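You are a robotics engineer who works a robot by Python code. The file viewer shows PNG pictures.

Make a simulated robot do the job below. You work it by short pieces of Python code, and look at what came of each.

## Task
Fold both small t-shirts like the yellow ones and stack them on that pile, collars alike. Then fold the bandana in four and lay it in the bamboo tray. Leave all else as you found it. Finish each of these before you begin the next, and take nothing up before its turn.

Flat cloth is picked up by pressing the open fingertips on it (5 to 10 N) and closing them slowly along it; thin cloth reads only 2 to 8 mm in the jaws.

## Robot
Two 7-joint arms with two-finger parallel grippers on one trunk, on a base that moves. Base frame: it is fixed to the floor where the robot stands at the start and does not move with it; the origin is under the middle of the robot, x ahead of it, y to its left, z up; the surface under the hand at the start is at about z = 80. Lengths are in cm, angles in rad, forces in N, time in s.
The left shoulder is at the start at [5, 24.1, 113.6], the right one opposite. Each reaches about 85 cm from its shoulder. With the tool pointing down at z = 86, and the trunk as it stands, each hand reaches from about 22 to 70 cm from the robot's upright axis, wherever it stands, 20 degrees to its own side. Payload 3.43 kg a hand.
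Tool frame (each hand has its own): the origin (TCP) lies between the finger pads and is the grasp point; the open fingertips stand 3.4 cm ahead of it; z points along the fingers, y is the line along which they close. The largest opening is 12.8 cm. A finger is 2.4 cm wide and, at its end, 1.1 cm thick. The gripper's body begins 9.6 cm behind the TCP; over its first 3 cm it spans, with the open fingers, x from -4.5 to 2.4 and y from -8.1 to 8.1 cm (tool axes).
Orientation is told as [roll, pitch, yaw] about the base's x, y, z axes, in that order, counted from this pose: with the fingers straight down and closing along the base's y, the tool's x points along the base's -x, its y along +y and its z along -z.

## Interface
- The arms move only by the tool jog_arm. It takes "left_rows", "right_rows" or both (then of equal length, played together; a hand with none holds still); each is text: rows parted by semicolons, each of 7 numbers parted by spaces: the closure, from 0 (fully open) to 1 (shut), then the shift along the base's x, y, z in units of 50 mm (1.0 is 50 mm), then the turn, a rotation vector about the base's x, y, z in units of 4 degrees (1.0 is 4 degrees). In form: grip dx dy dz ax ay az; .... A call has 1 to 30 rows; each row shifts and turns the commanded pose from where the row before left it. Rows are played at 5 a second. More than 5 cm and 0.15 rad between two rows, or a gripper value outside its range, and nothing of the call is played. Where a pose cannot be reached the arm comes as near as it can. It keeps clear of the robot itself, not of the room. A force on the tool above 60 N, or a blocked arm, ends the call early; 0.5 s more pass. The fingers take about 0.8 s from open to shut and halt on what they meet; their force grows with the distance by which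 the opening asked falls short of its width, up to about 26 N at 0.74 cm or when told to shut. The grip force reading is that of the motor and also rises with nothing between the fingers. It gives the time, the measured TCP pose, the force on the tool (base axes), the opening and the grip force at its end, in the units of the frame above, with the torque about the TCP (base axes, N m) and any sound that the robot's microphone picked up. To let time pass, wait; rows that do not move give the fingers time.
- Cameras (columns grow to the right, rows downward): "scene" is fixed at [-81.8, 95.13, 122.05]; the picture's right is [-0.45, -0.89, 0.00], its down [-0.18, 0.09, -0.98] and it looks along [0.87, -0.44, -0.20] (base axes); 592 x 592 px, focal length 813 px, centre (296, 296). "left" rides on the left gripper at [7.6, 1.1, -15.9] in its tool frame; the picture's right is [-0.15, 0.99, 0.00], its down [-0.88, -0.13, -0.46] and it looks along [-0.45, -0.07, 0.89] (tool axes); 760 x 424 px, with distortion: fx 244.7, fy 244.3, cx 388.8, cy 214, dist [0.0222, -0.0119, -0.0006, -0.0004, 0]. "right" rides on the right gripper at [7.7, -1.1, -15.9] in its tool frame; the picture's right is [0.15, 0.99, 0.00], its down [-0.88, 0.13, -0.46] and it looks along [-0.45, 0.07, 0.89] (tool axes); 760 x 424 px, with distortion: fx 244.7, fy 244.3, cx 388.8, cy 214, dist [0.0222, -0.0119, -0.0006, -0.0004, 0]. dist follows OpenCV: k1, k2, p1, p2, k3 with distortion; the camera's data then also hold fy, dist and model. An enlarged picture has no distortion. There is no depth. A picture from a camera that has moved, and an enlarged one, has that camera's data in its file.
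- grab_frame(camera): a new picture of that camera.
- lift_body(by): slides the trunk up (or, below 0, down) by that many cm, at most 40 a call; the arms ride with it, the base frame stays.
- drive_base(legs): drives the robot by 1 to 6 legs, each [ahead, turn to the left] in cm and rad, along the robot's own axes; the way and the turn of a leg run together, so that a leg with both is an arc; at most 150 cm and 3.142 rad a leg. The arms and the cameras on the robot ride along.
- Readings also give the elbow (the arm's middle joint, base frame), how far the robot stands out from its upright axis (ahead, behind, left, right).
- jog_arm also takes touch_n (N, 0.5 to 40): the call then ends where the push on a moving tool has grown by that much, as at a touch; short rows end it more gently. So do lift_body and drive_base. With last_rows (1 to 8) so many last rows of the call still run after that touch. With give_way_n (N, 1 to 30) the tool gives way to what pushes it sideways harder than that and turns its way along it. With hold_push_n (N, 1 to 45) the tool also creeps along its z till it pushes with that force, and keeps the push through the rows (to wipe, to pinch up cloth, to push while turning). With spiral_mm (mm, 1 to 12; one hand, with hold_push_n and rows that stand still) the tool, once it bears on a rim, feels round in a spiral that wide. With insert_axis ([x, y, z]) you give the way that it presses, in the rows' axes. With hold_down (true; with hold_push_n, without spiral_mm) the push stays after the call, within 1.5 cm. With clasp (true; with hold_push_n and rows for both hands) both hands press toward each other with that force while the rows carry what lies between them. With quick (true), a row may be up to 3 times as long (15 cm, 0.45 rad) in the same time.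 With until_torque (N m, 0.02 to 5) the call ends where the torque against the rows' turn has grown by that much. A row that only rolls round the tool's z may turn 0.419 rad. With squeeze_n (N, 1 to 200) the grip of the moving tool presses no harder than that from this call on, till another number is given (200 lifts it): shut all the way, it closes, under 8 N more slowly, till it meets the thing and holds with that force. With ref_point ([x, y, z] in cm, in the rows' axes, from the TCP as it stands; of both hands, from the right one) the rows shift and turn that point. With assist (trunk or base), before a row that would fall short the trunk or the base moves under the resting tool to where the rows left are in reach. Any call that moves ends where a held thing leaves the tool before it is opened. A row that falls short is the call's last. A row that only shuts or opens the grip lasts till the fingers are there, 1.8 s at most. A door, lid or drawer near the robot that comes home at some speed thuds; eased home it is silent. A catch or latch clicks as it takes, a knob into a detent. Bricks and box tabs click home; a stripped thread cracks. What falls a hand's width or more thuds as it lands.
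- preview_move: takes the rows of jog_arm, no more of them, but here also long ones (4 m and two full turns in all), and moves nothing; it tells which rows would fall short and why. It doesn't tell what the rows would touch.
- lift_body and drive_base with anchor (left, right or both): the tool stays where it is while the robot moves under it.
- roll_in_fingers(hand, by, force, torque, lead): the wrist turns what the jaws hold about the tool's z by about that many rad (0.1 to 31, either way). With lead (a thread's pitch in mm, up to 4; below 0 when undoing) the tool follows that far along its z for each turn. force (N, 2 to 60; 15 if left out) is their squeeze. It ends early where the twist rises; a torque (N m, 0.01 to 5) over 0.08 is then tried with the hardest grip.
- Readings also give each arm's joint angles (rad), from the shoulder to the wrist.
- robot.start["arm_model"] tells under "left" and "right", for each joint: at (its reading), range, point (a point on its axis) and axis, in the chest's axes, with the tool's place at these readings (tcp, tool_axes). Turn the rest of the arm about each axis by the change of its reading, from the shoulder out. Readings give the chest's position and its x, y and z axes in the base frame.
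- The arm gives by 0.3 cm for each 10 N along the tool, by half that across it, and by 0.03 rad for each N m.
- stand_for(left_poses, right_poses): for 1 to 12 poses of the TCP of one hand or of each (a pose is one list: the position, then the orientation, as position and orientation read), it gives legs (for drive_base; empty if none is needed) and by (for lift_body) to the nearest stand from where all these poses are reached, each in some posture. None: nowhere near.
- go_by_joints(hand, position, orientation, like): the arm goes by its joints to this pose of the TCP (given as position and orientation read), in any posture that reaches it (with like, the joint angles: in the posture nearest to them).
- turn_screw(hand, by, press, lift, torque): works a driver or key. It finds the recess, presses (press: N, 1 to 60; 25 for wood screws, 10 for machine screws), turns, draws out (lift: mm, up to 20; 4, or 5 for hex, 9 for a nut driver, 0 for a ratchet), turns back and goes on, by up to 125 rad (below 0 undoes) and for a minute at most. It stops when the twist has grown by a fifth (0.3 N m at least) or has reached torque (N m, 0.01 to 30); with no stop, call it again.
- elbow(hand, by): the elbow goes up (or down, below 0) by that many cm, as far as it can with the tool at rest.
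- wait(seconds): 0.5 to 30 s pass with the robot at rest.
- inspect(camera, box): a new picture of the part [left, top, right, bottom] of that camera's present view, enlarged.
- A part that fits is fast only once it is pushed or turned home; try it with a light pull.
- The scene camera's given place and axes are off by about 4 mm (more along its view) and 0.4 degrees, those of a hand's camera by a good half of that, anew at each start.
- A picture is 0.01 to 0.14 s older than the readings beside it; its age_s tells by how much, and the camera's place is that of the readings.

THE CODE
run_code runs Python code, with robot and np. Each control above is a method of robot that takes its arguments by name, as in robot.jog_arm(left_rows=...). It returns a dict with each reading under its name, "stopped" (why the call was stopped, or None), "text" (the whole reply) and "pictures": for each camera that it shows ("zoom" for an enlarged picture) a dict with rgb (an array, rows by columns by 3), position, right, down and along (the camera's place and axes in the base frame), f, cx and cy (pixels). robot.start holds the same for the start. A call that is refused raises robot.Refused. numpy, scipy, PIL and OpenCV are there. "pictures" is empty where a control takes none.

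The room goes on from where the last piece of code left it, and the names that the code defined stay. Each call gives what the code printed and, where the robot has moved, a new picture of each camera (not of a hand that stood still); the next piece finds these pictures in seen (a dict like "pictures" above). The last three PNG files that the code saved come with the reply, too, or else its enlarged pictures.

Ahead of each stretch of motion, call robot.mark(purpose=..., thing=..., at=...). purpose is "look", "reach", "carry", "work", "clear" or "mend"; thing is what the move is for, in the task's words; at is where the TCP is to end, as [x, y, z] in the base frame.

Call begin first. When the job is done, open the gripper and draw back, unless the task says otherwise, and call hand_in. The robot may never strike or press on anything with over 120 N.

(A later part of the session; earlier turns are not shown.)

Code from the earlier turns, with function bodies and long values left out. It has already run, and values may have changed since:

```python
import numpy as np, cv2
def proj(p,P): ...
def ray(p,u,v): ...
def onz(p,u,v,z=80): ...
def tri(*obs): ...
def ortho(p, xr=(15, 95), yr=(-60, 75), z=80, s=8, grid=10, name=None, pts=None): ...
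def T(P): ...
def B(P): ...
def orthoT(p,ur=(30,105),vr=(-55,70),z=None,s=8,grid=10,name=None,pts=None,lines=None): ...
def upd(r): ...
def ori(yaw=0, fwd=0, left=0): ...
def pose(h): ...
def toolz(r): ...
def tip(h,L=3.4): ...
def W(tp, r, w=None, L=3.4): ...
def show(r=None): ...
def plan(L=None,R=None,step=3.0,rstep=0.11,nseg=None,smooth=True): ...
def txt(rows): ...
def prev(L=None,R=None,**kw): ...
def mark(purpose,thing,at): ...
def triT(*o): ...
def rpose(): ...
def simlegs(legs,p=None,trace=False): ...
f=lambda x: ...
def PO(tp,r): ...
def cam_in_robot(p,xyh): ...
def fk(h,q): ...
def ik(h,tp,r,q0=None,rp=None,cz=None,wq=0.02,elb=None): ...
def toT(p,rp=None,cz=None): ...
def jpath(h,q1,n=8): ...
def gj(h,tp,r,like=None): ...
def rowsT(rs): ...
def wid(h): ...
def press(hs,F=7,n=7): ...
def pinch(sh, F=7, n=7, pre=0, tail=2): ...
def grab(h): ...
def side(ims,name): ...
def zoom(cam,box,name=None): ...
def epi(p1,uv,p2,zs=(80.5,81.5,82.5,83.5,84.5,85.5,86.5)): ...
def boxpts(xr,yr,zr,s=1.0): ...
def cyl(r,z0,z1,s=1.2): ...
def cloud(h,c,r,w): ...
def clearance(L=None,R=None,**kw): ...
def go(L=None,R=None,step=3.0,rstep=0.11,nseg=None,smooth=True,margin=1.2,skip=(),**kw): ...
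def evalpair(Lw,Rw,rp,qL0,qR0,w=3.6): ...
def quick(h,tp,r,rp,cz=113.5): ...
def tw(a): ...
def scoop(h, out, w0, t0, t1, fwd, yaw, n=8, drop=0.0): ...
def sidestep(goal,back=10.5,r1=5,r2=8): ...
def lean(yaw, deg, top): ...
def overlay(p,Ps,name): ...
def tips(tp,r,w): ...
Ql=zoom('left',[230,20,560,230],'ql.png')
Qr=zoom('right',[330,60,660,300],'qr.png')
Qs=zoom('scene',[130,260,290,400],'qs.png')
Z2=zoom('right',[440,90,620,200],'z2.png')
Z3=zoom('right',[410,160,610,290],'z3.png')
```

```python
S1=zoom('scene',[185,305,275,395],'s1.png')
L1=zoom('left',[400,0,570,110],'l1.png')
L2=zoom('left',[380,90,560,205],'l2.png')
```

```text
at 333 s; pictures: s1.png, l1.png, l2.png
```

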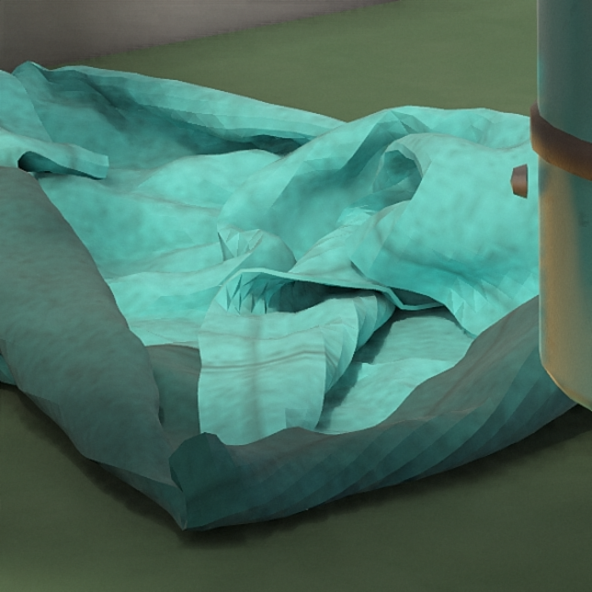

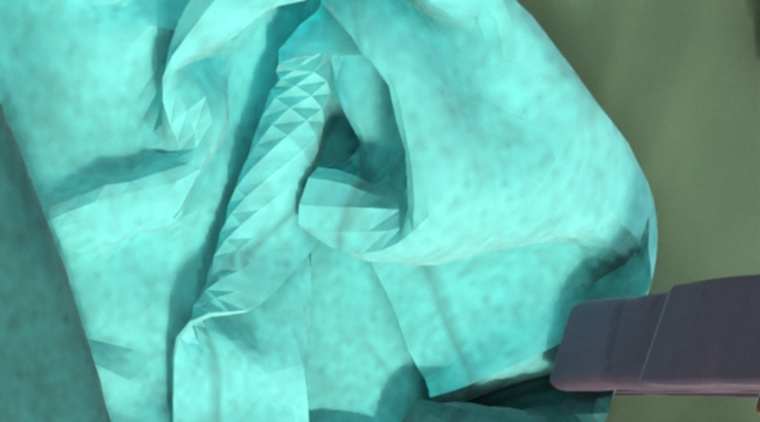

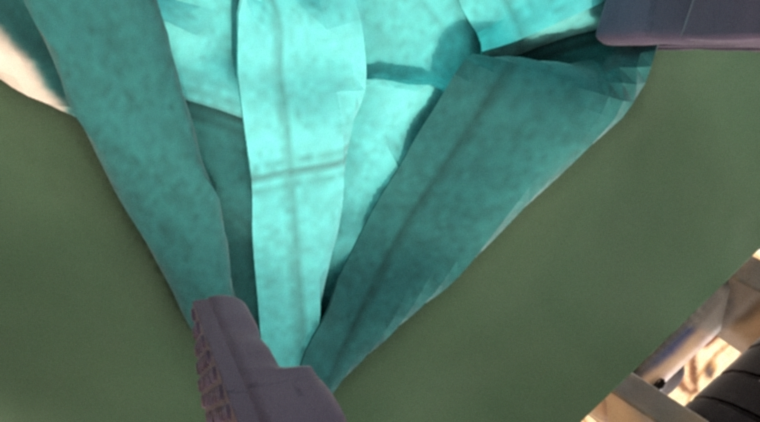

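```python
print('cross@edge',triT((Z2,474,121),(L2,251,183),(S1,200,362)))
print('cross@stitch',triT((Z2,408,131),(L2,291,176),(S1,256,358)))
print('cross@fold',triT((Z2,316,144),(L2,344,166),(S1,324,355)))
print('zig corner',triT((Z3,478,135),(L1,186,325),(S1,238,272)))
print('C dark',triT((Z2,108,283),(L2,472,55)))
print('C light',triT((Z3,186,35),(L2,482,50)))
print('boundary at strip',triT((Z2,471,232),(L2,243,118)))
print('step',triT((Z2,190,262),(L2,405,80)))
print('light hem 2',triT((Z3,224,178),(L1,374,266)))
orthoT(seen['right'],(46,82),(10,42),z=83,s=20,grid=2,name='o1.png')
orthoT(seen['left'],(46,82),(10,42),z=83,s=20,grid=2,name='o2.png');
```

```text
cross@edge (array([59.3 , 29.95, 81.86]), [0.28, 0.26, 0.11])
cross@stitch (array([58.39, 28.83, 81.97]), [0.3, 0.25, 0.16])
cross@fold (array([57.19, 27.38, 82.04]), [0.3, 0.26, 0.1])
zig corner (array([63.94, 25.46, 82.56]), [0.21, 0.32, 0.44])
C dark (array([56.47, 22.34, 82.28]), [0.59, 0.59])
C light (array([56.32, 21.68, 82.07]), [0.34, 0.34])
boundary at strip (array([61.22, 28.73, 81.97]), [0.25, 0.25])
step (array([57.54, 24.08, 81.71]), [0.38, 0.38])
light hem 2 (array([60.58, 19.96, 81.4 ]), [0.07, 0.07])
at 333 s; pictures: o1.png, o2.png
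```

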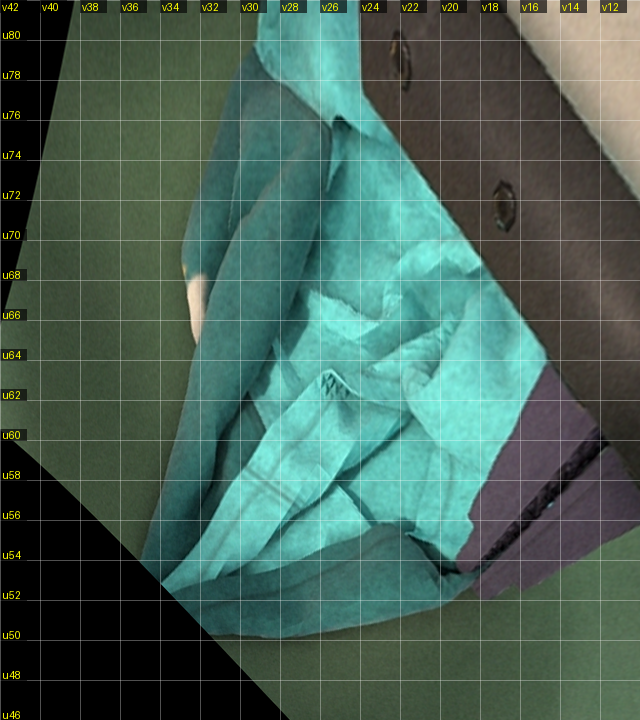

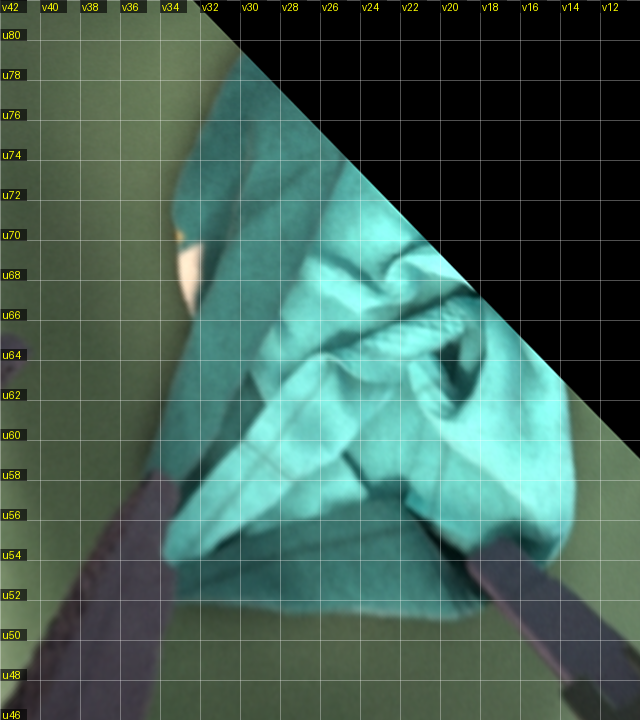

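```python
mark('reach','second t-shirt',(58.8,29.3,81))
oL=lean(140,10,(0.63,0.77))
go(L=[((60.5,31.5,87),oL,3.4),((58.9,29.4,83.6),oL,3.0)],step=2.2)
show()
Z=zoom('right',[430,30,650,200],'z.png')
L=zoom('left',[300,100,500,240],'l.png')
S=zoom('scene',[175,295,275,395],'s.png')
```

```text
clearance {'hands': (0.6, 6)}
Traceback (most recent call last):
  File "code117", line 3, in <module>
    go(L=[((60.5,31.5,87),oL,3.4),((58.9,29.4,83.6),oL,3.0)],step=2.2)
    ~~^^^^^^^^^^^^^^^^^^^^^^^^^^^^^^^^^^^^^^^^^^^^^^^^^^^^^^^^^^^^^^^^
  File "code60", line 44, in go
    if bad: raise RuntimeError('NOT MOVED, too near: %s'%bad)
            ^^^^^^^^^^^^^^^^^^^^^^^^^^^^^^^^^^^^^^^^^^^^^^^^^
RuntimeError: NOT MOVED, too near: {'hands': (0.6, 6)}
at 333 s; pictures: none, as the robot has not moved
```

```python
oL=lean(140,12,(0.63,0.77))
oR=lean(-55,12,(-0.3,-0.95))
go(L=[((60.5,31.5,87),oL,3.4),((58.9,29.4,83.6),oL,3.0)],R=[((53.5,17.3,83),lean(-55,8,(-0.3,-0.95))),((53.5,17.3,83),oR)],step=2.2)
show()
Z=zoom('right',[430,30,650,200],'z.png')
L=zoom('left',[300,100,500,240],'l.png')
S=zoom('scene',[175,295,275,395],'s.png')
```

```text
clearance {'hands': (2.8, 6)}
left tip [58.94 29.35 83.56] z [-0.13 -0.16 -0.98] y [-0.63 -0.75  0.2 ] w 2.94 gf 0.0 F [-0.94 -2.54 -0.1 ] j [ 1.67  0.43 -1.79  1.85 -1.38  1.24  0.69]
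right tip [53.56 17.29 83.08] z [ 0.06  0.2  -0.98] y [0.81 0.56 0.16] w 0.32 gf 3.5 F [ 1.29 -1.31 -0.2 ] j [ 1.36  0.81 -1.52  2.34 -1.78  1.4  -0.68]
t 334.5 robot [21.84 27.9 ] -0.029 chest z 113.56 stopped None
at 334 s; pictures: scene, right, left, z.png, l.png, s.png
```

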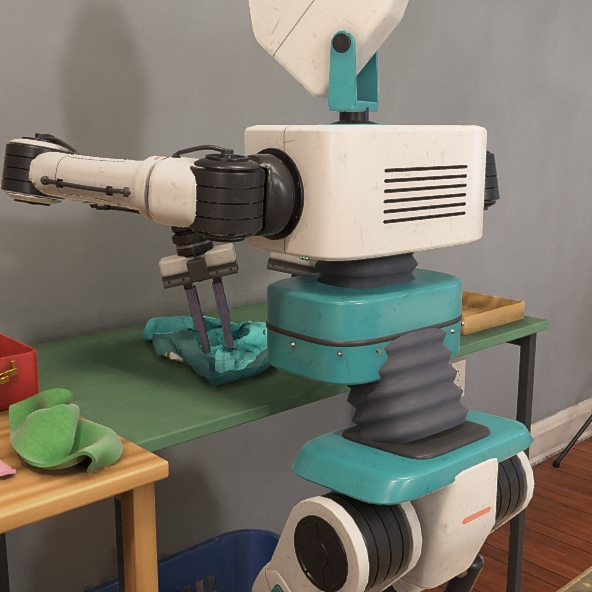

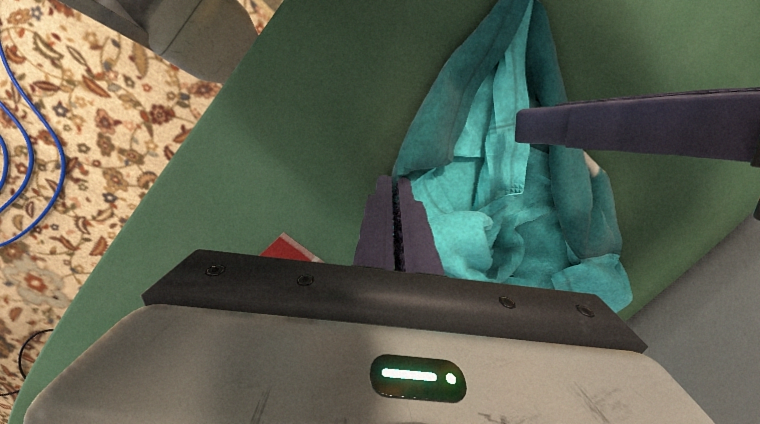

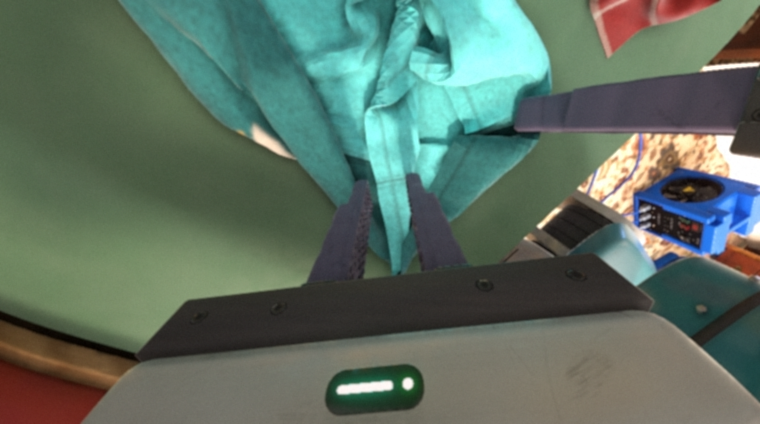

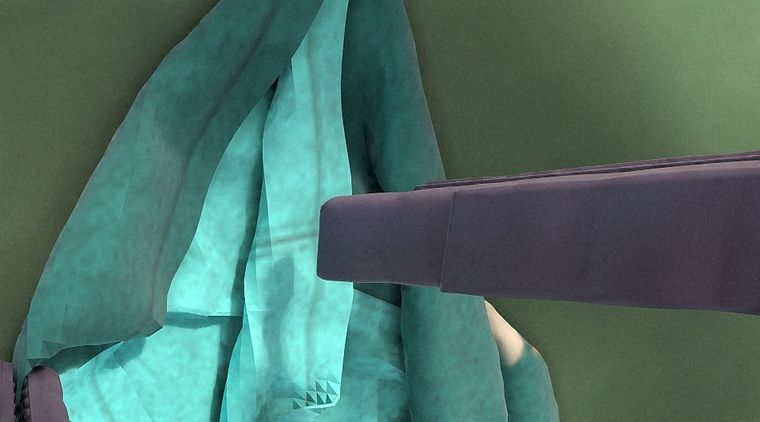

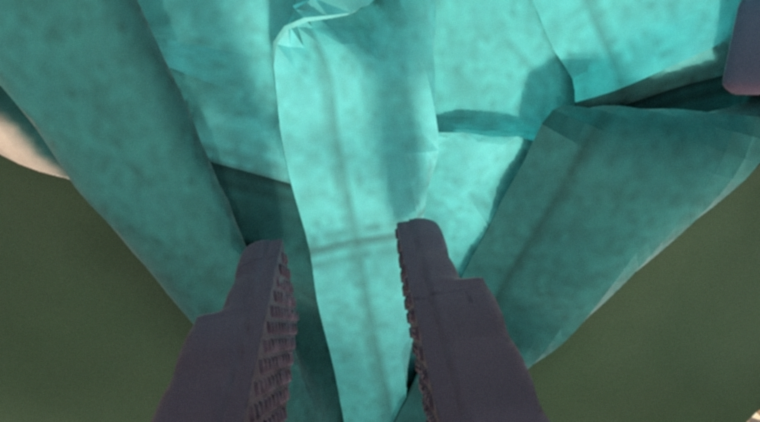

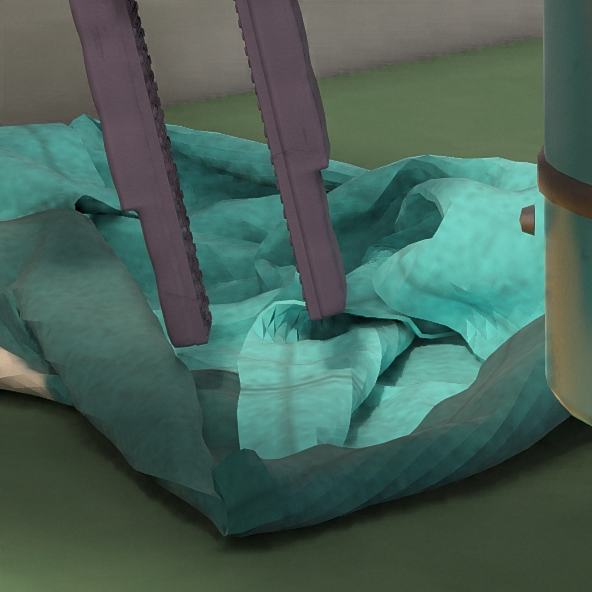

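```python
go(L=[((58.85,29.3,81.35),oL)],step=1.0)
show()
pinch({'left':(0.55,0.7)},F=None,n=6)
show()
mark('work','second t-shirt',(60.5,33,87))
go(L=[((60.0,31,84),oL),((60.8,33,87),oL)],step=2)
show()
Z=zoom('right',[400,20,700,260],'z.png')
L=zoom('left',[260,60,560,240],'l.png')
S=zoom('scene',[145,265,285,405],'s.png')
```

```text
clearance {'hands': (2.7, 0)}
left tip [58.88 29.37 81.38] z [-0.13 -0.16 -0.98] y [-0.63 -0.75  0.21] w 2.94 gf 0.0 F [-0.99 -3.05  1.2 ] j [ 1.63  0.43 -1.82  1.84 -1.42  1.2   0.69]
right tip [53.55 17.29 83.06] z [ 0.06  0.2  -0.98] y [0.81 0.56 0.16] w 0.32 gf 3.1 F [ 1.23 -1.5   0.2 ] j [ 1.36  0.81 -1.52  2.34 -1.78  1.4  -0.68]
t 335.4 robot [21.84 27.9 ] -0.029 chest z 113.56 stopped None
left tip [59.44 30.08 81.38] z [-0.13 -0.16 -0.98] y [-0.63 -0.75  0.21] w 0.19 gf 26.3 F [-2.56 -3.42  0.2 ] j [ 1.63  0.45 -1.82  1.84 -1.41  1.21  0.67]
right tip [53.54 17.28 83.06] z [ 0.06  0.2  -0.98] y [0.81 0.56 0.16] w 0.32 gf 3.5 F [ 1.23 -2.23 -0.1 ] j [ 1.36  0.81 -1.52  2.34 -1.78  1.4  -0.68]
t 337.1 robot [21.84 27.9 ] -0.029 chest z 113.56 stopped None
clearance {'hands': (3.8, 0)}
left tip [60.78 32.98 87.03] z [-0.13 -0.16 -0.98] y [-0.63 -0.75  0.21] w 0.19 gf 26.3 F [-1.72 -4.5  -1.3 ] j [ 1.71  0.55 -1.75  1.85 -1.31  1.32  0.58]
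right tip [53.54 17.29 83.06] z [ 0.06  0.2  -0.98] y [0.81 0.56 0.16] w 0.32 gf 3.2 F [ 1.37 -1.75 -0.6 ] j [ 1.36  0.81 -1.52  2.34 -1.78  1.4  -0.68]
t 338.3 robot [21.84 27.9 ] -0.029 chest z 113.55 stopped None
at 339 s; pictures: scene, left, z.png, l.png, s.png
```

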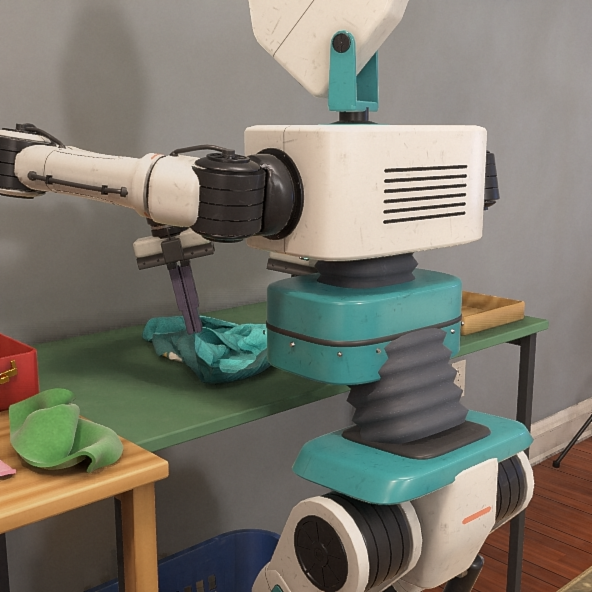

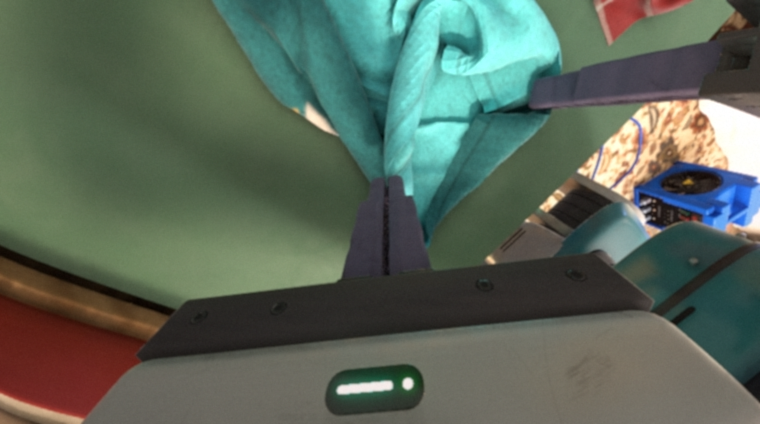

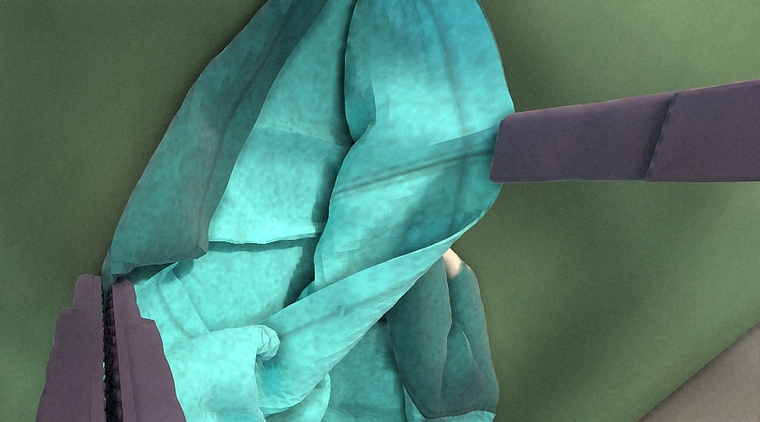

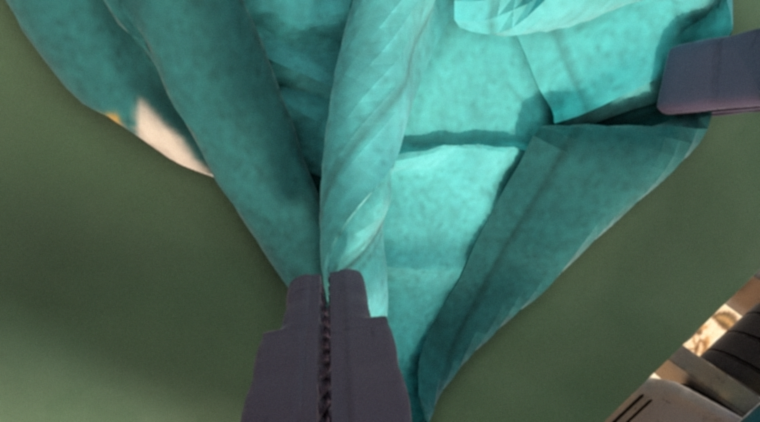

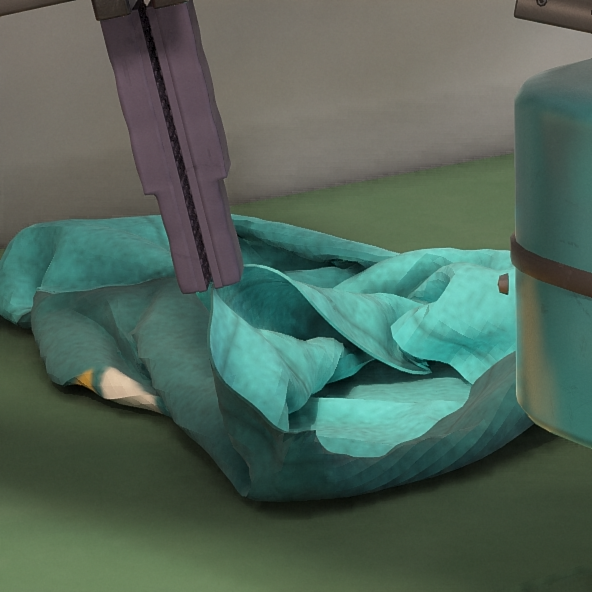

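```python
mark('work','second t-shirt',(60.5,45,86))
go(L=[((60.8,39,88),lean(155,12,(0.4,0.9))),((60.5,45,86),lean(165,12,(0.25,0.97)))],step=2.2)
show()
Z=zoom('right',[340,0,760,260],'z.png')
L=zoom('left',[260,0,660,260],'l.png')
S=zoom('scene',[120,260,280,420],'s.png')
```

```text
STOPPED: stopped in row 6 (left hand): the held thing left the tool; the commanded pose is now the measured one
left tip [60.63 43.06 86.89] z [-0.06 -0.21 -0.98] y [-0.3  -0.93  0.22] w 0.0 gf 20.6 F [-1.16 -3.62  0.3 ] j [ 1.76  0.92 -1.81  2.04 -1.35  1.28  0.79]
right tip [53.54 17.29 83.07] z [ 0.06  0.2  -0.98] y [0.81 0.56 0.16] w 0.32 gf 3.5 F [ 1.69 -2.05 -1.  ] j [ 1.36  0.81 -1.52  2.34 -1.78  1.4  -0.68]
t 340.1 robot [21.84 27.9 ] -0.029 chest z 113.54 stopped stopped in row 6 (left hand): the held thing left the tool; the commanded pose is now the measured one
at 340 s; pictures: scene, left, z.png, l.png, s.png
```

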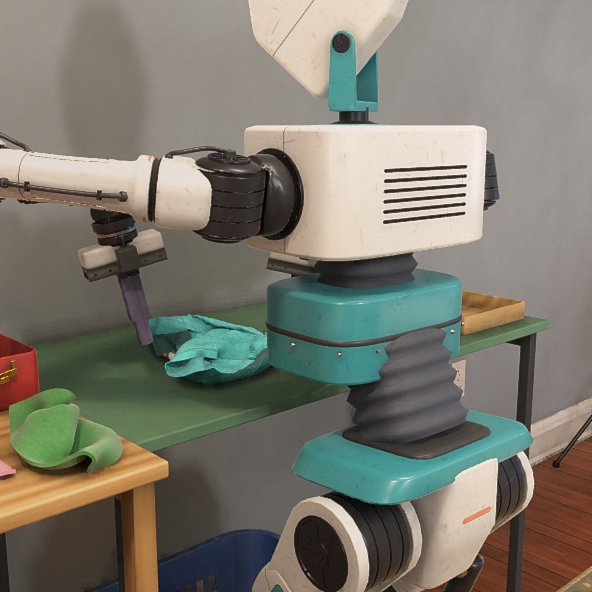

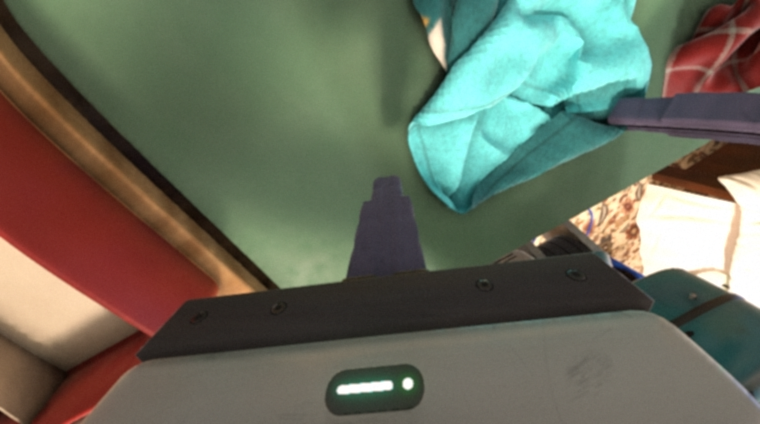

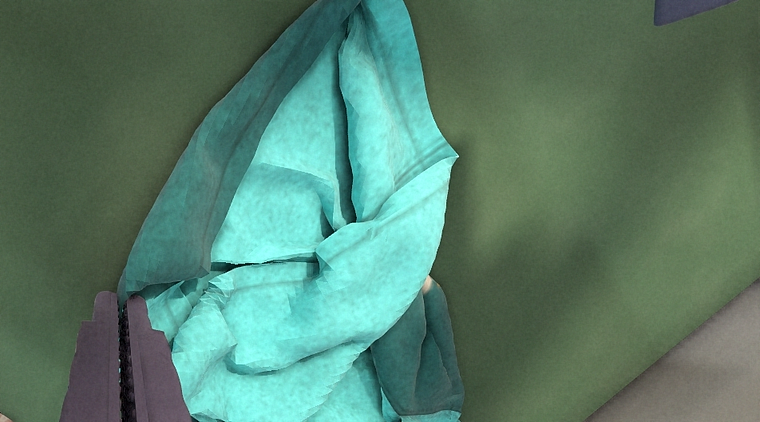

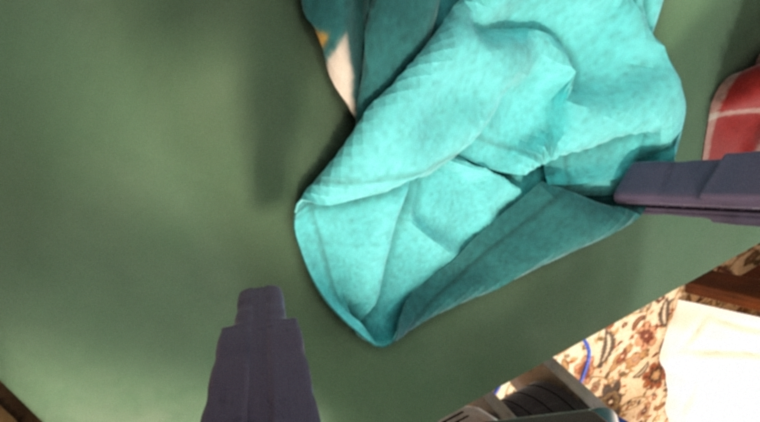

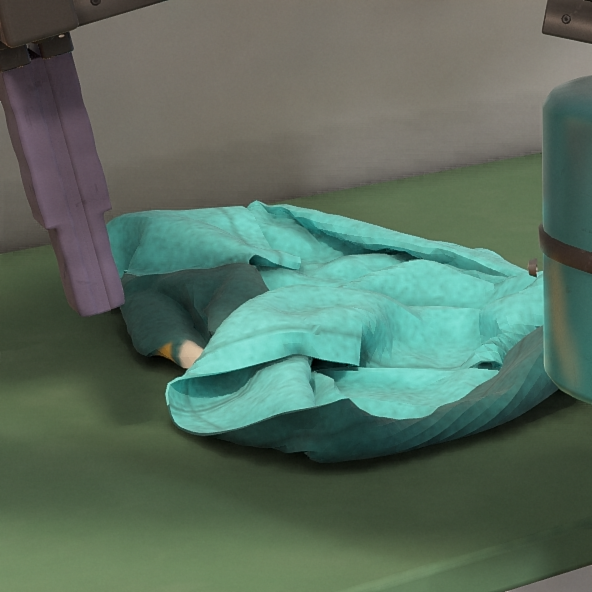

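```python
print('corner',triT((Z,458,156),(L,297,207),(S,167,385)))
print('apex',triT((Z,365,-5),(L,380,345)))
print('C dark',triT((Z,211,272),(L,543,183)))
print('back hem fold',triT((Z,320,248),(L,455,158),(S,360,335)))
orthoT(seen['left'],(46,82),(10,46),z=82.5,s=20,grid=2,name='o2.png');
pr=grab('right');orthoT(pr,(46,82),(10,46),z=82.5,s=20,grid=2,name='o1.png');
Z3=zoom('right',[380,110,520,230],'z3.png')
```

```text
corner (array([63.23, 38.03, 81.94]), [0.08, 0.15, 0.18])
apex (array([52.19, 36.71, 82.84]), [0.04, 0.04])
C dark (array([56.71, 22.76, 82.28]), [0.25, 0.25])
back hem fold (array([60.95, 28.28, 82.66]), [0.45, 0.42, 0.35])
at 340 s; pictures: o2.png, o1.png, z3.png
```

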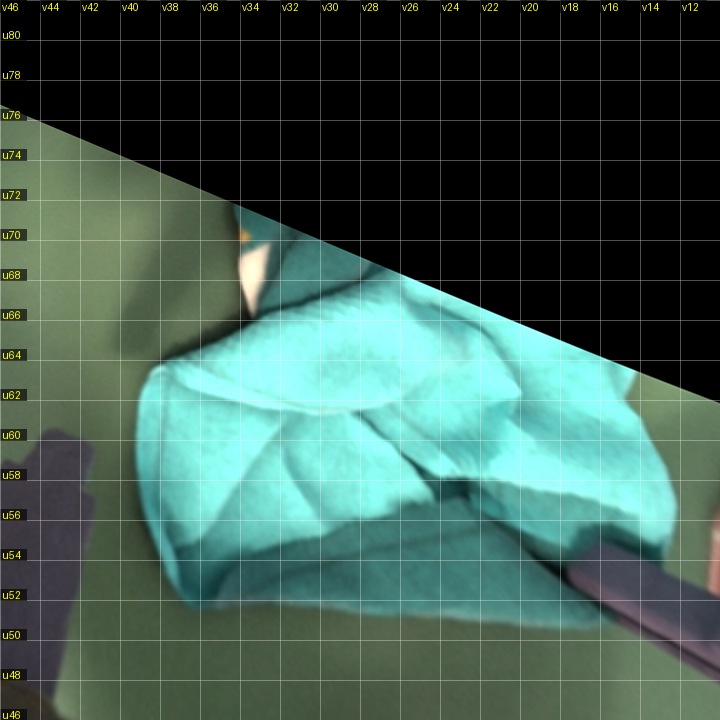

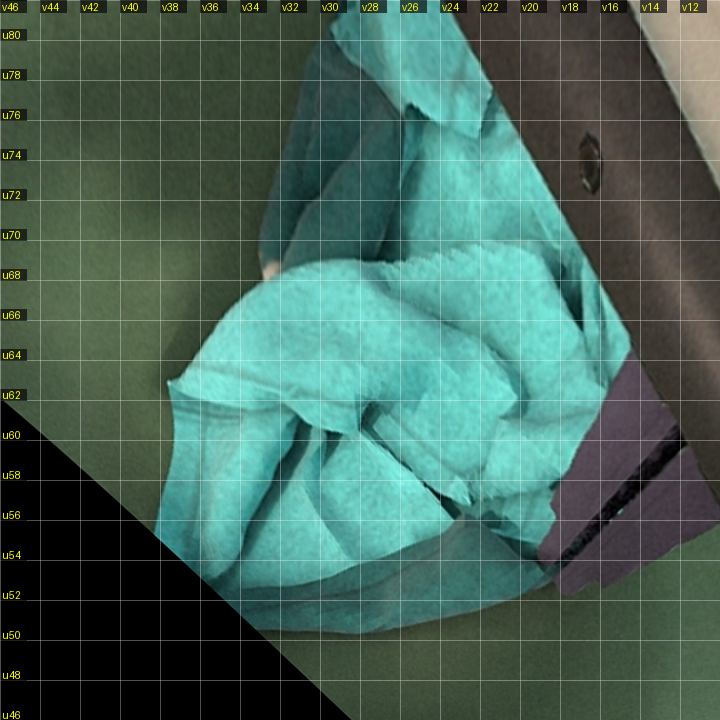

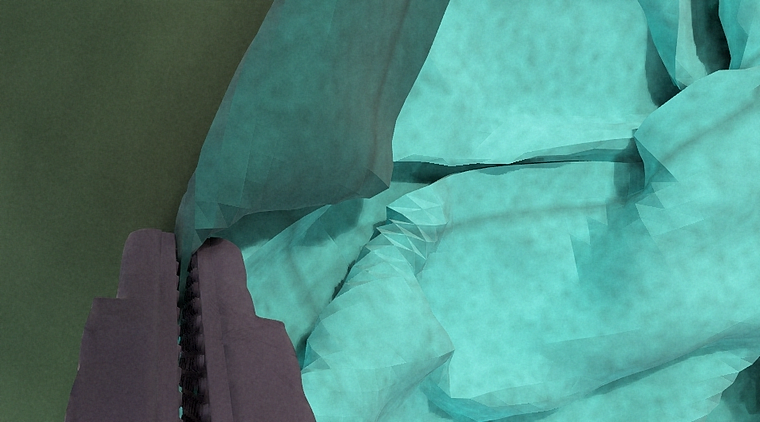

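```python
mark('mend','second t-shirt',(62.9,36.6,80.5))
oL=lean(95,8,(0,1))
go(L=[((62.3,39.5,87),lean(115,10,(0,1)),4.6),((62.9,37.0,84),oL,4.6)],step=2.2,rstep=0.14)
show()
L=zoom('left',[280,90,500,230],'l.png')
Z=zoom('right',[480,20,700,180],'z.png')
```

```text
left tip [62.93 36.98 83.97] z [ 0.   -0.14 -0.99] y [-1.   -0.08  0.01] w 4.62 gf 0.1 F [-1.67 -2.53  1.1 ] j [ 1.67  0.66 -1.78  1.95 -1.52  1.26 -0.19]
right tip [53.54 17.29 83.06] z [ 0.06  0.2  -0.98] y [0.81 0.56 0.16] w 0.32 gf 3.6 F [ 1.44 -1.15 -0.8 ] j [ 1.36  0.81 -1.52  2.34 -1.78  1.4  -0.68]
t 342.3 robot [21.84 27.9 ] -0.029 chest z 113.55 stopped None
at 342 s; pictures: scene, left, l.png, z.png
```

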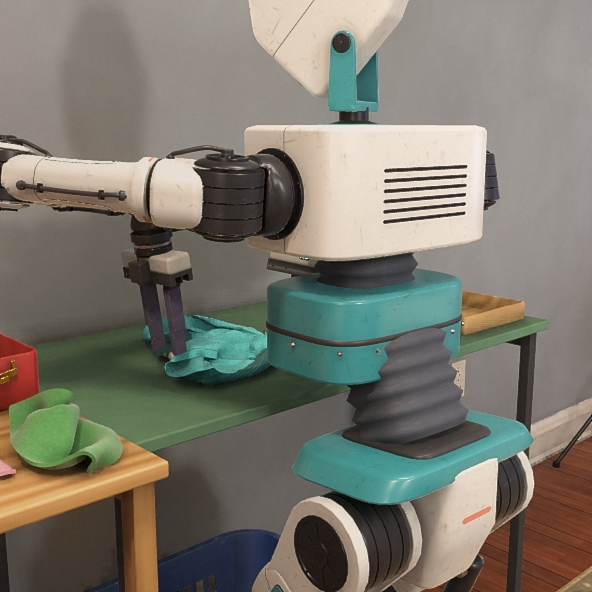

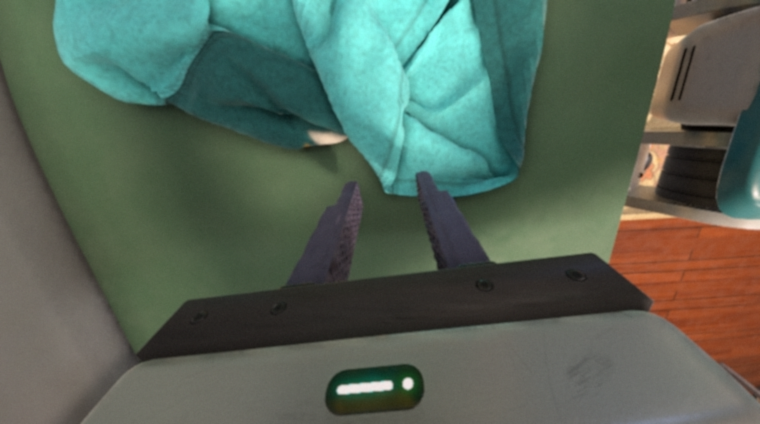

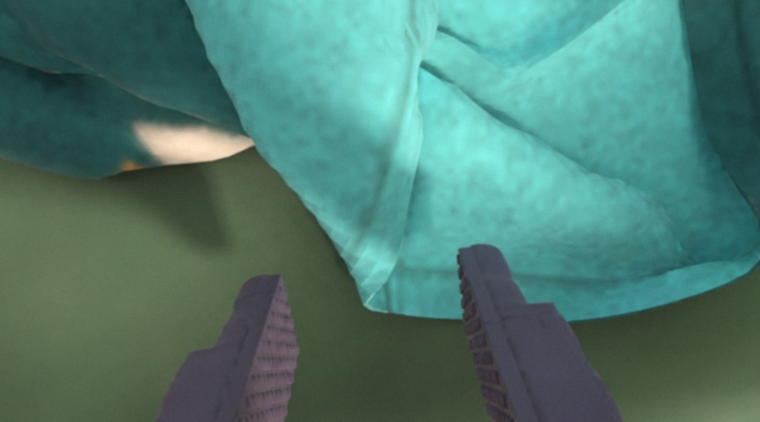

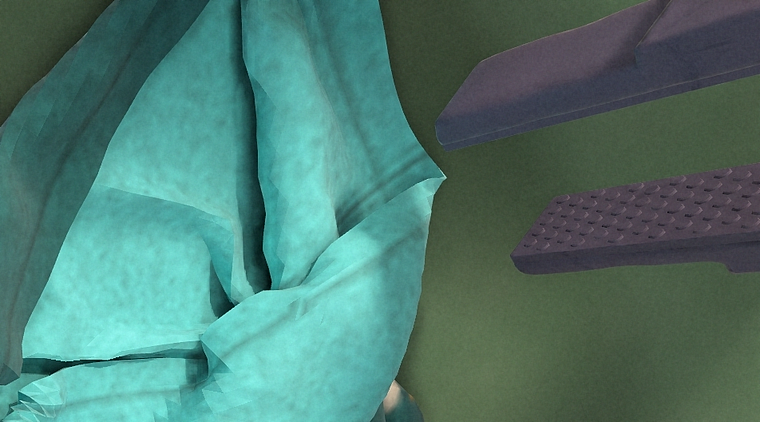

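```python
go(L=[((62.9,36.4,80.55),oL,4.4)],step=1.4)
show()
pinch({'left':(-0.9,0)},F=6,pre=4,n=6)
show()
mark('work','second t-shirt',(61,42,86))
go(L=[((62,37.5,84),oL),((61,42,86),lean(92,10,(0,1)))],step=1.8)
show()
Z=zoom('right',[340,0,760,260],'z.png')
L=zoom('left',[260,0,620,230],'l.png')
S=zoom('scene',[120,260,280,420],'s.png')
```

```text
left tip [62.83 36.43 80.6 ] z [ 0.   -0.14 -0.99] y [-1.   -0.09  0.01] w 4.33 gf 0.0 F [-0.33 -2.92  1.4 ] j [ 1.61  0.64 -1.82  1.93 -1.59  1.21 -0.17]
right tip [53.54 17.28 83.06] z [ 0.06  0.2  -0.98] y [0.81 0.56 0.16] w 0.32 gf 3.7 F [ 1.75 -1.13 -1.2 ] j [ 1.36  0.81 -1.52  2.34 -1.78  1.4  -0.68]
t 343.5 robot [21.84 27.9 ] -0.029 chest z 113.55 stopped None
left tip [62.14 36.22 80.26] z [ 0.   -0.14 -0.99] y [-1.   -0.09  0.01] w 0.21 gf 25.9 F [ 1.36 -2.48  6.1 ] j [ 1.6   0.63 -1.82  1.96 -1.61  1.21 -0.14]
right tip [53.53 17.28 83.06] z [ 0.06  0.2  -0.98] y [0.81 0.56 0.16] w 0.32 gf 3.2 F [ 2.59 -1.48 -1.  ] j [ 1.36  0.81 -1.52  2.34 -1.78  1.4  -0.68]
t 346.1 robot [21.84 27.9 ] -0.029 chest z 113.55 stopped None
left tip [60.79 42.15 85.71] z [-0.   -0.18 -0.98] y [-1.   -0.04  0.01] w 0.21 gf 26.0 F [-0.5 -3.5 -0.6] j [ 1.68  0.89 -1.75  2.09 -1.49  1.29 -0.33]
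right tip [53.55 17.27 83.06] z [ 0.06  0.2  -0.98] y [0.81 0.56 0.16] w 0.32 gf 3.5 F [ 1.43 -2.6  -1.2 ] j [ 1.36  0.81 -1.52  2.34 -1.78  1.4  -0.68]
t 347.8 robot [21.84 27.9 ] -0.029 chest z 113.55 stopped None
at 349 s; pictures: scene, left, z.png, l.png, s.png
```

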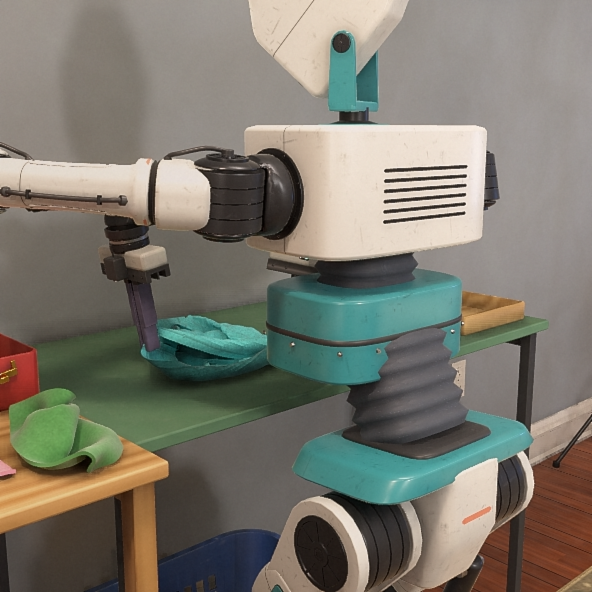

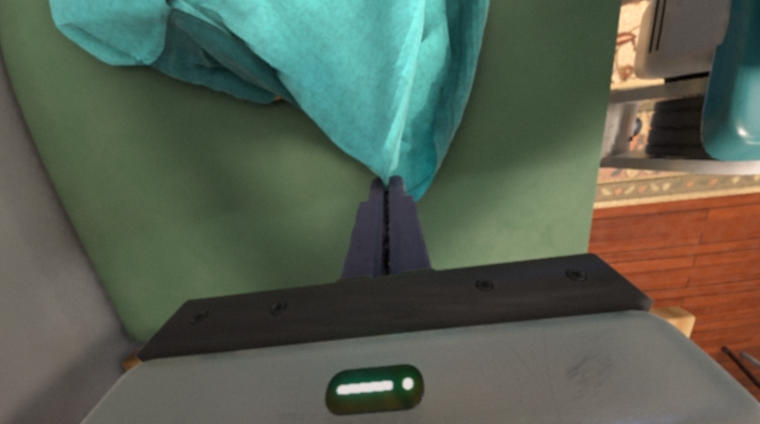

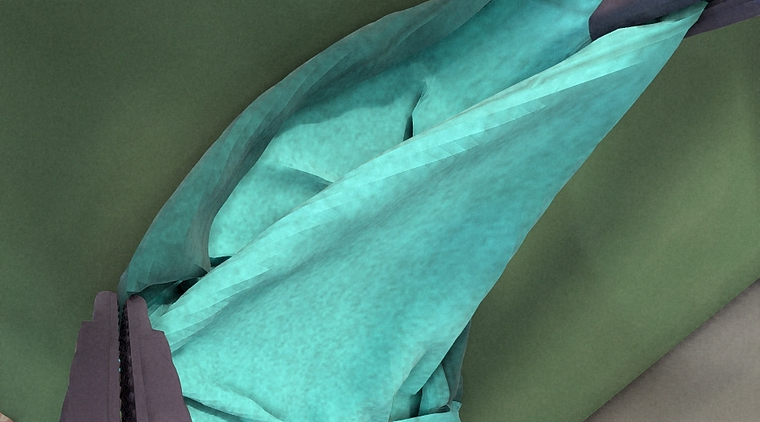

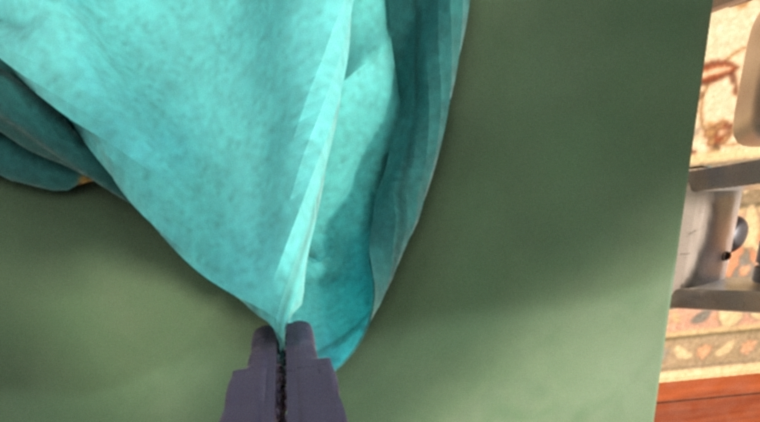

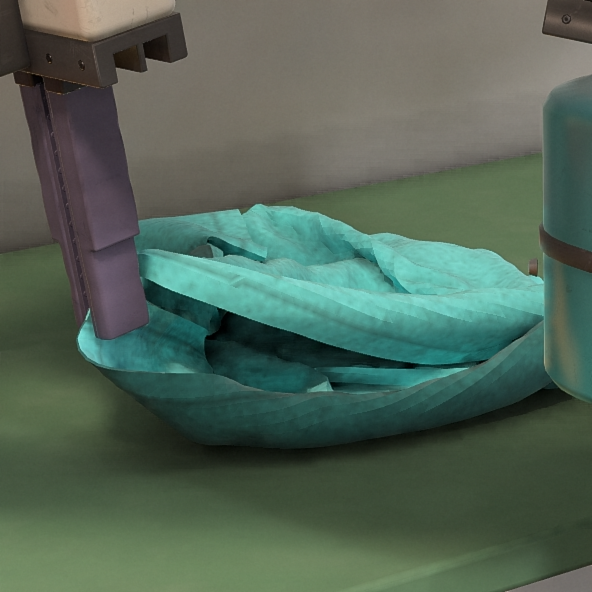

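```python
Z3=zoom('right',[380,110,510,220],'z3.png')
pr=grab('right');orthoT(pr,(46,76),(10,46),z=82.3,s=20,grid=2,name='o1.png');
```

```text
at 349 s; pictures: z3.png, o1.png
```

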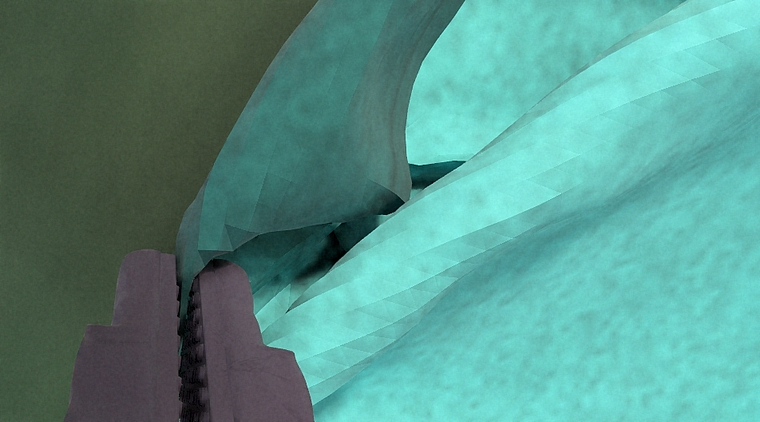

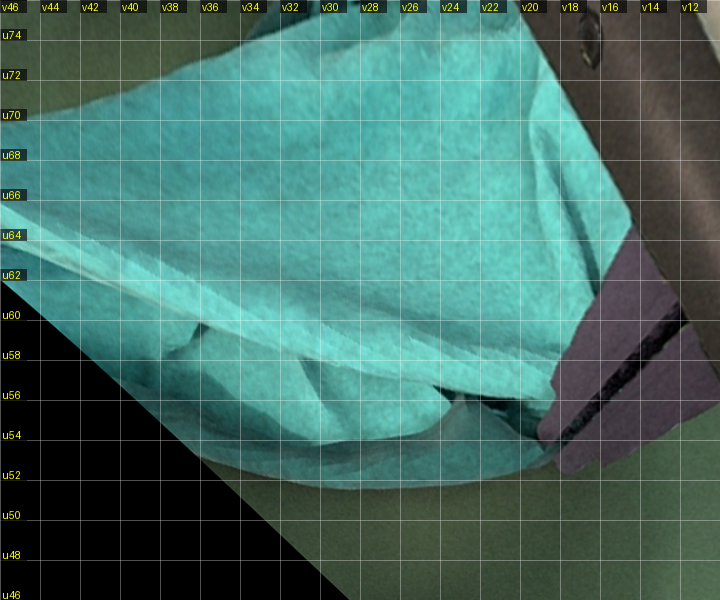

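```python
mark('reach','second t-shirt',(54,18,89))
go(R=[((53.3,16.8,82.6),lean(-52,12,(-0.3,-0.95)),2.2)],step=1,nseg=None)
go(R=[((53.0,16.5,85),lean(-60,10,(-0.3,-0.95)),3),((54,18,89),lean(-85,8,(0,-1)),3.5)],step=2,rstep=0.14)
show()
Z=zoom('right',[290,50,590,230],'z.png')
pr=grab('right');orthoT(pr,(46,72),(8,40),z=82.3,s=24,grid=2,name='o1.png');
```

```text
left tip [60.84 42.05 85.7 ] z [-0.   -0.18 -0.98] y [-1.   -0.04  0.01] w 0.21 gf 25.4 F [-1.04 -1.78 -0.2 ] j [ 1.68  0.89 -1.75  2.09 -1.49  1.29 -0.32]
right tip [54.04 17.95 88.99] z [-0.01  0.14 -0.99] y [1.   0.09 0.01] w 3.4 gf 0.3 F [ 2.23 -5.23 -1.3 ] j [ 1.48  0.7  -1.4   2.24 -1.54  1.56 -0.15]
t 351.6 robot [21.84 27.9 ] -0.029 chest z 113.55 stopped None
at 352 s; pictures: scene, right, z.png, o1.png
```

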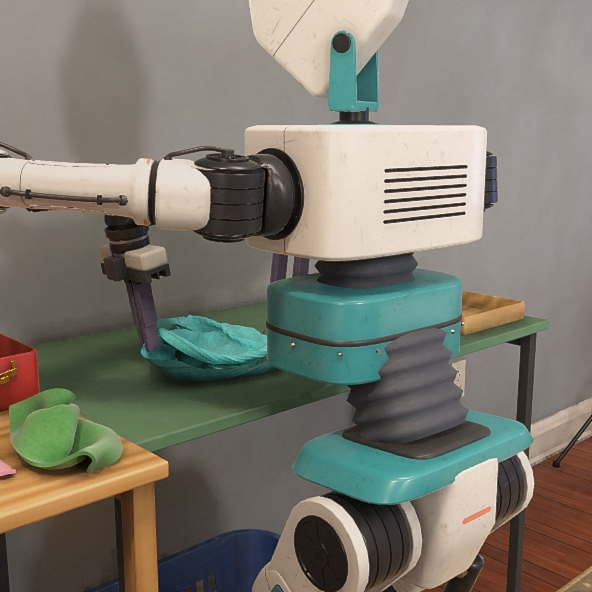

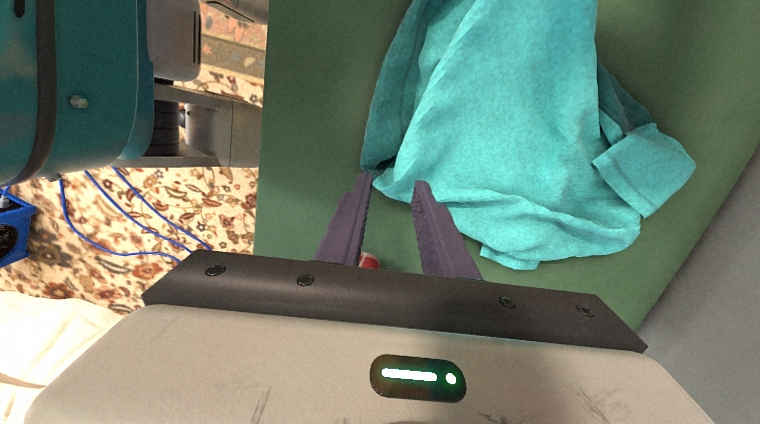

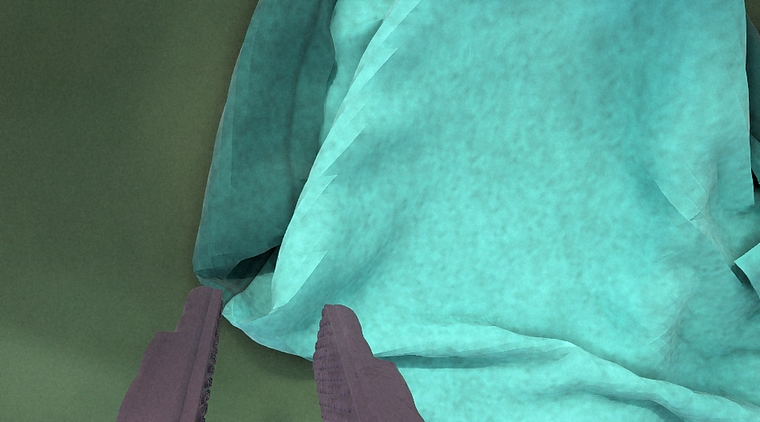

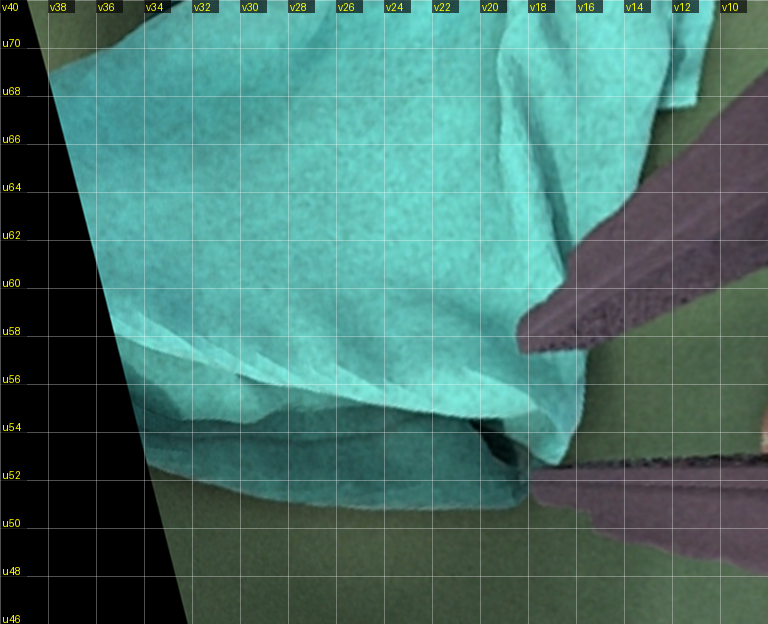

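```python
Z0=Z
mark('reach','second t-shirt',(55.5,21.3,82.6))
oR=ori(-90,0,4)
go(R=[((52.3,20.5,86),ori(-88,0,6),3.0),((51.7,21.3,83.3),oR,3.0)],step=2)
show()
Z=zoom('right',[320,70,520,210],'z.png')
```

```text
left tip [60.83 42.05 85.69] z [-0.   -0.18 -0.98] y [-1.   -0.04  0.01] w 0.21 gf 26.0 F [-1.03 -2.1   0.4 ] j [ 1.68  0.89 -1.75  2.09 -1.49  1.29 -0.32]
right tip [51.74 21.33 83.25] z [ 0.    0.07 -1.  ] y [1. 0. 0.] w 3.11 gf 0.1 F [ 2.6  -5.02 -0.1 ] j [ 1.42  0.52 -1.55  2.23 -1.72  1.54  0.12]
t 353.2 robot [21.84 27.9 ] -0.029 chest z 113.64 stopped None
at 353 s; pictures: scene, right, z.png
```

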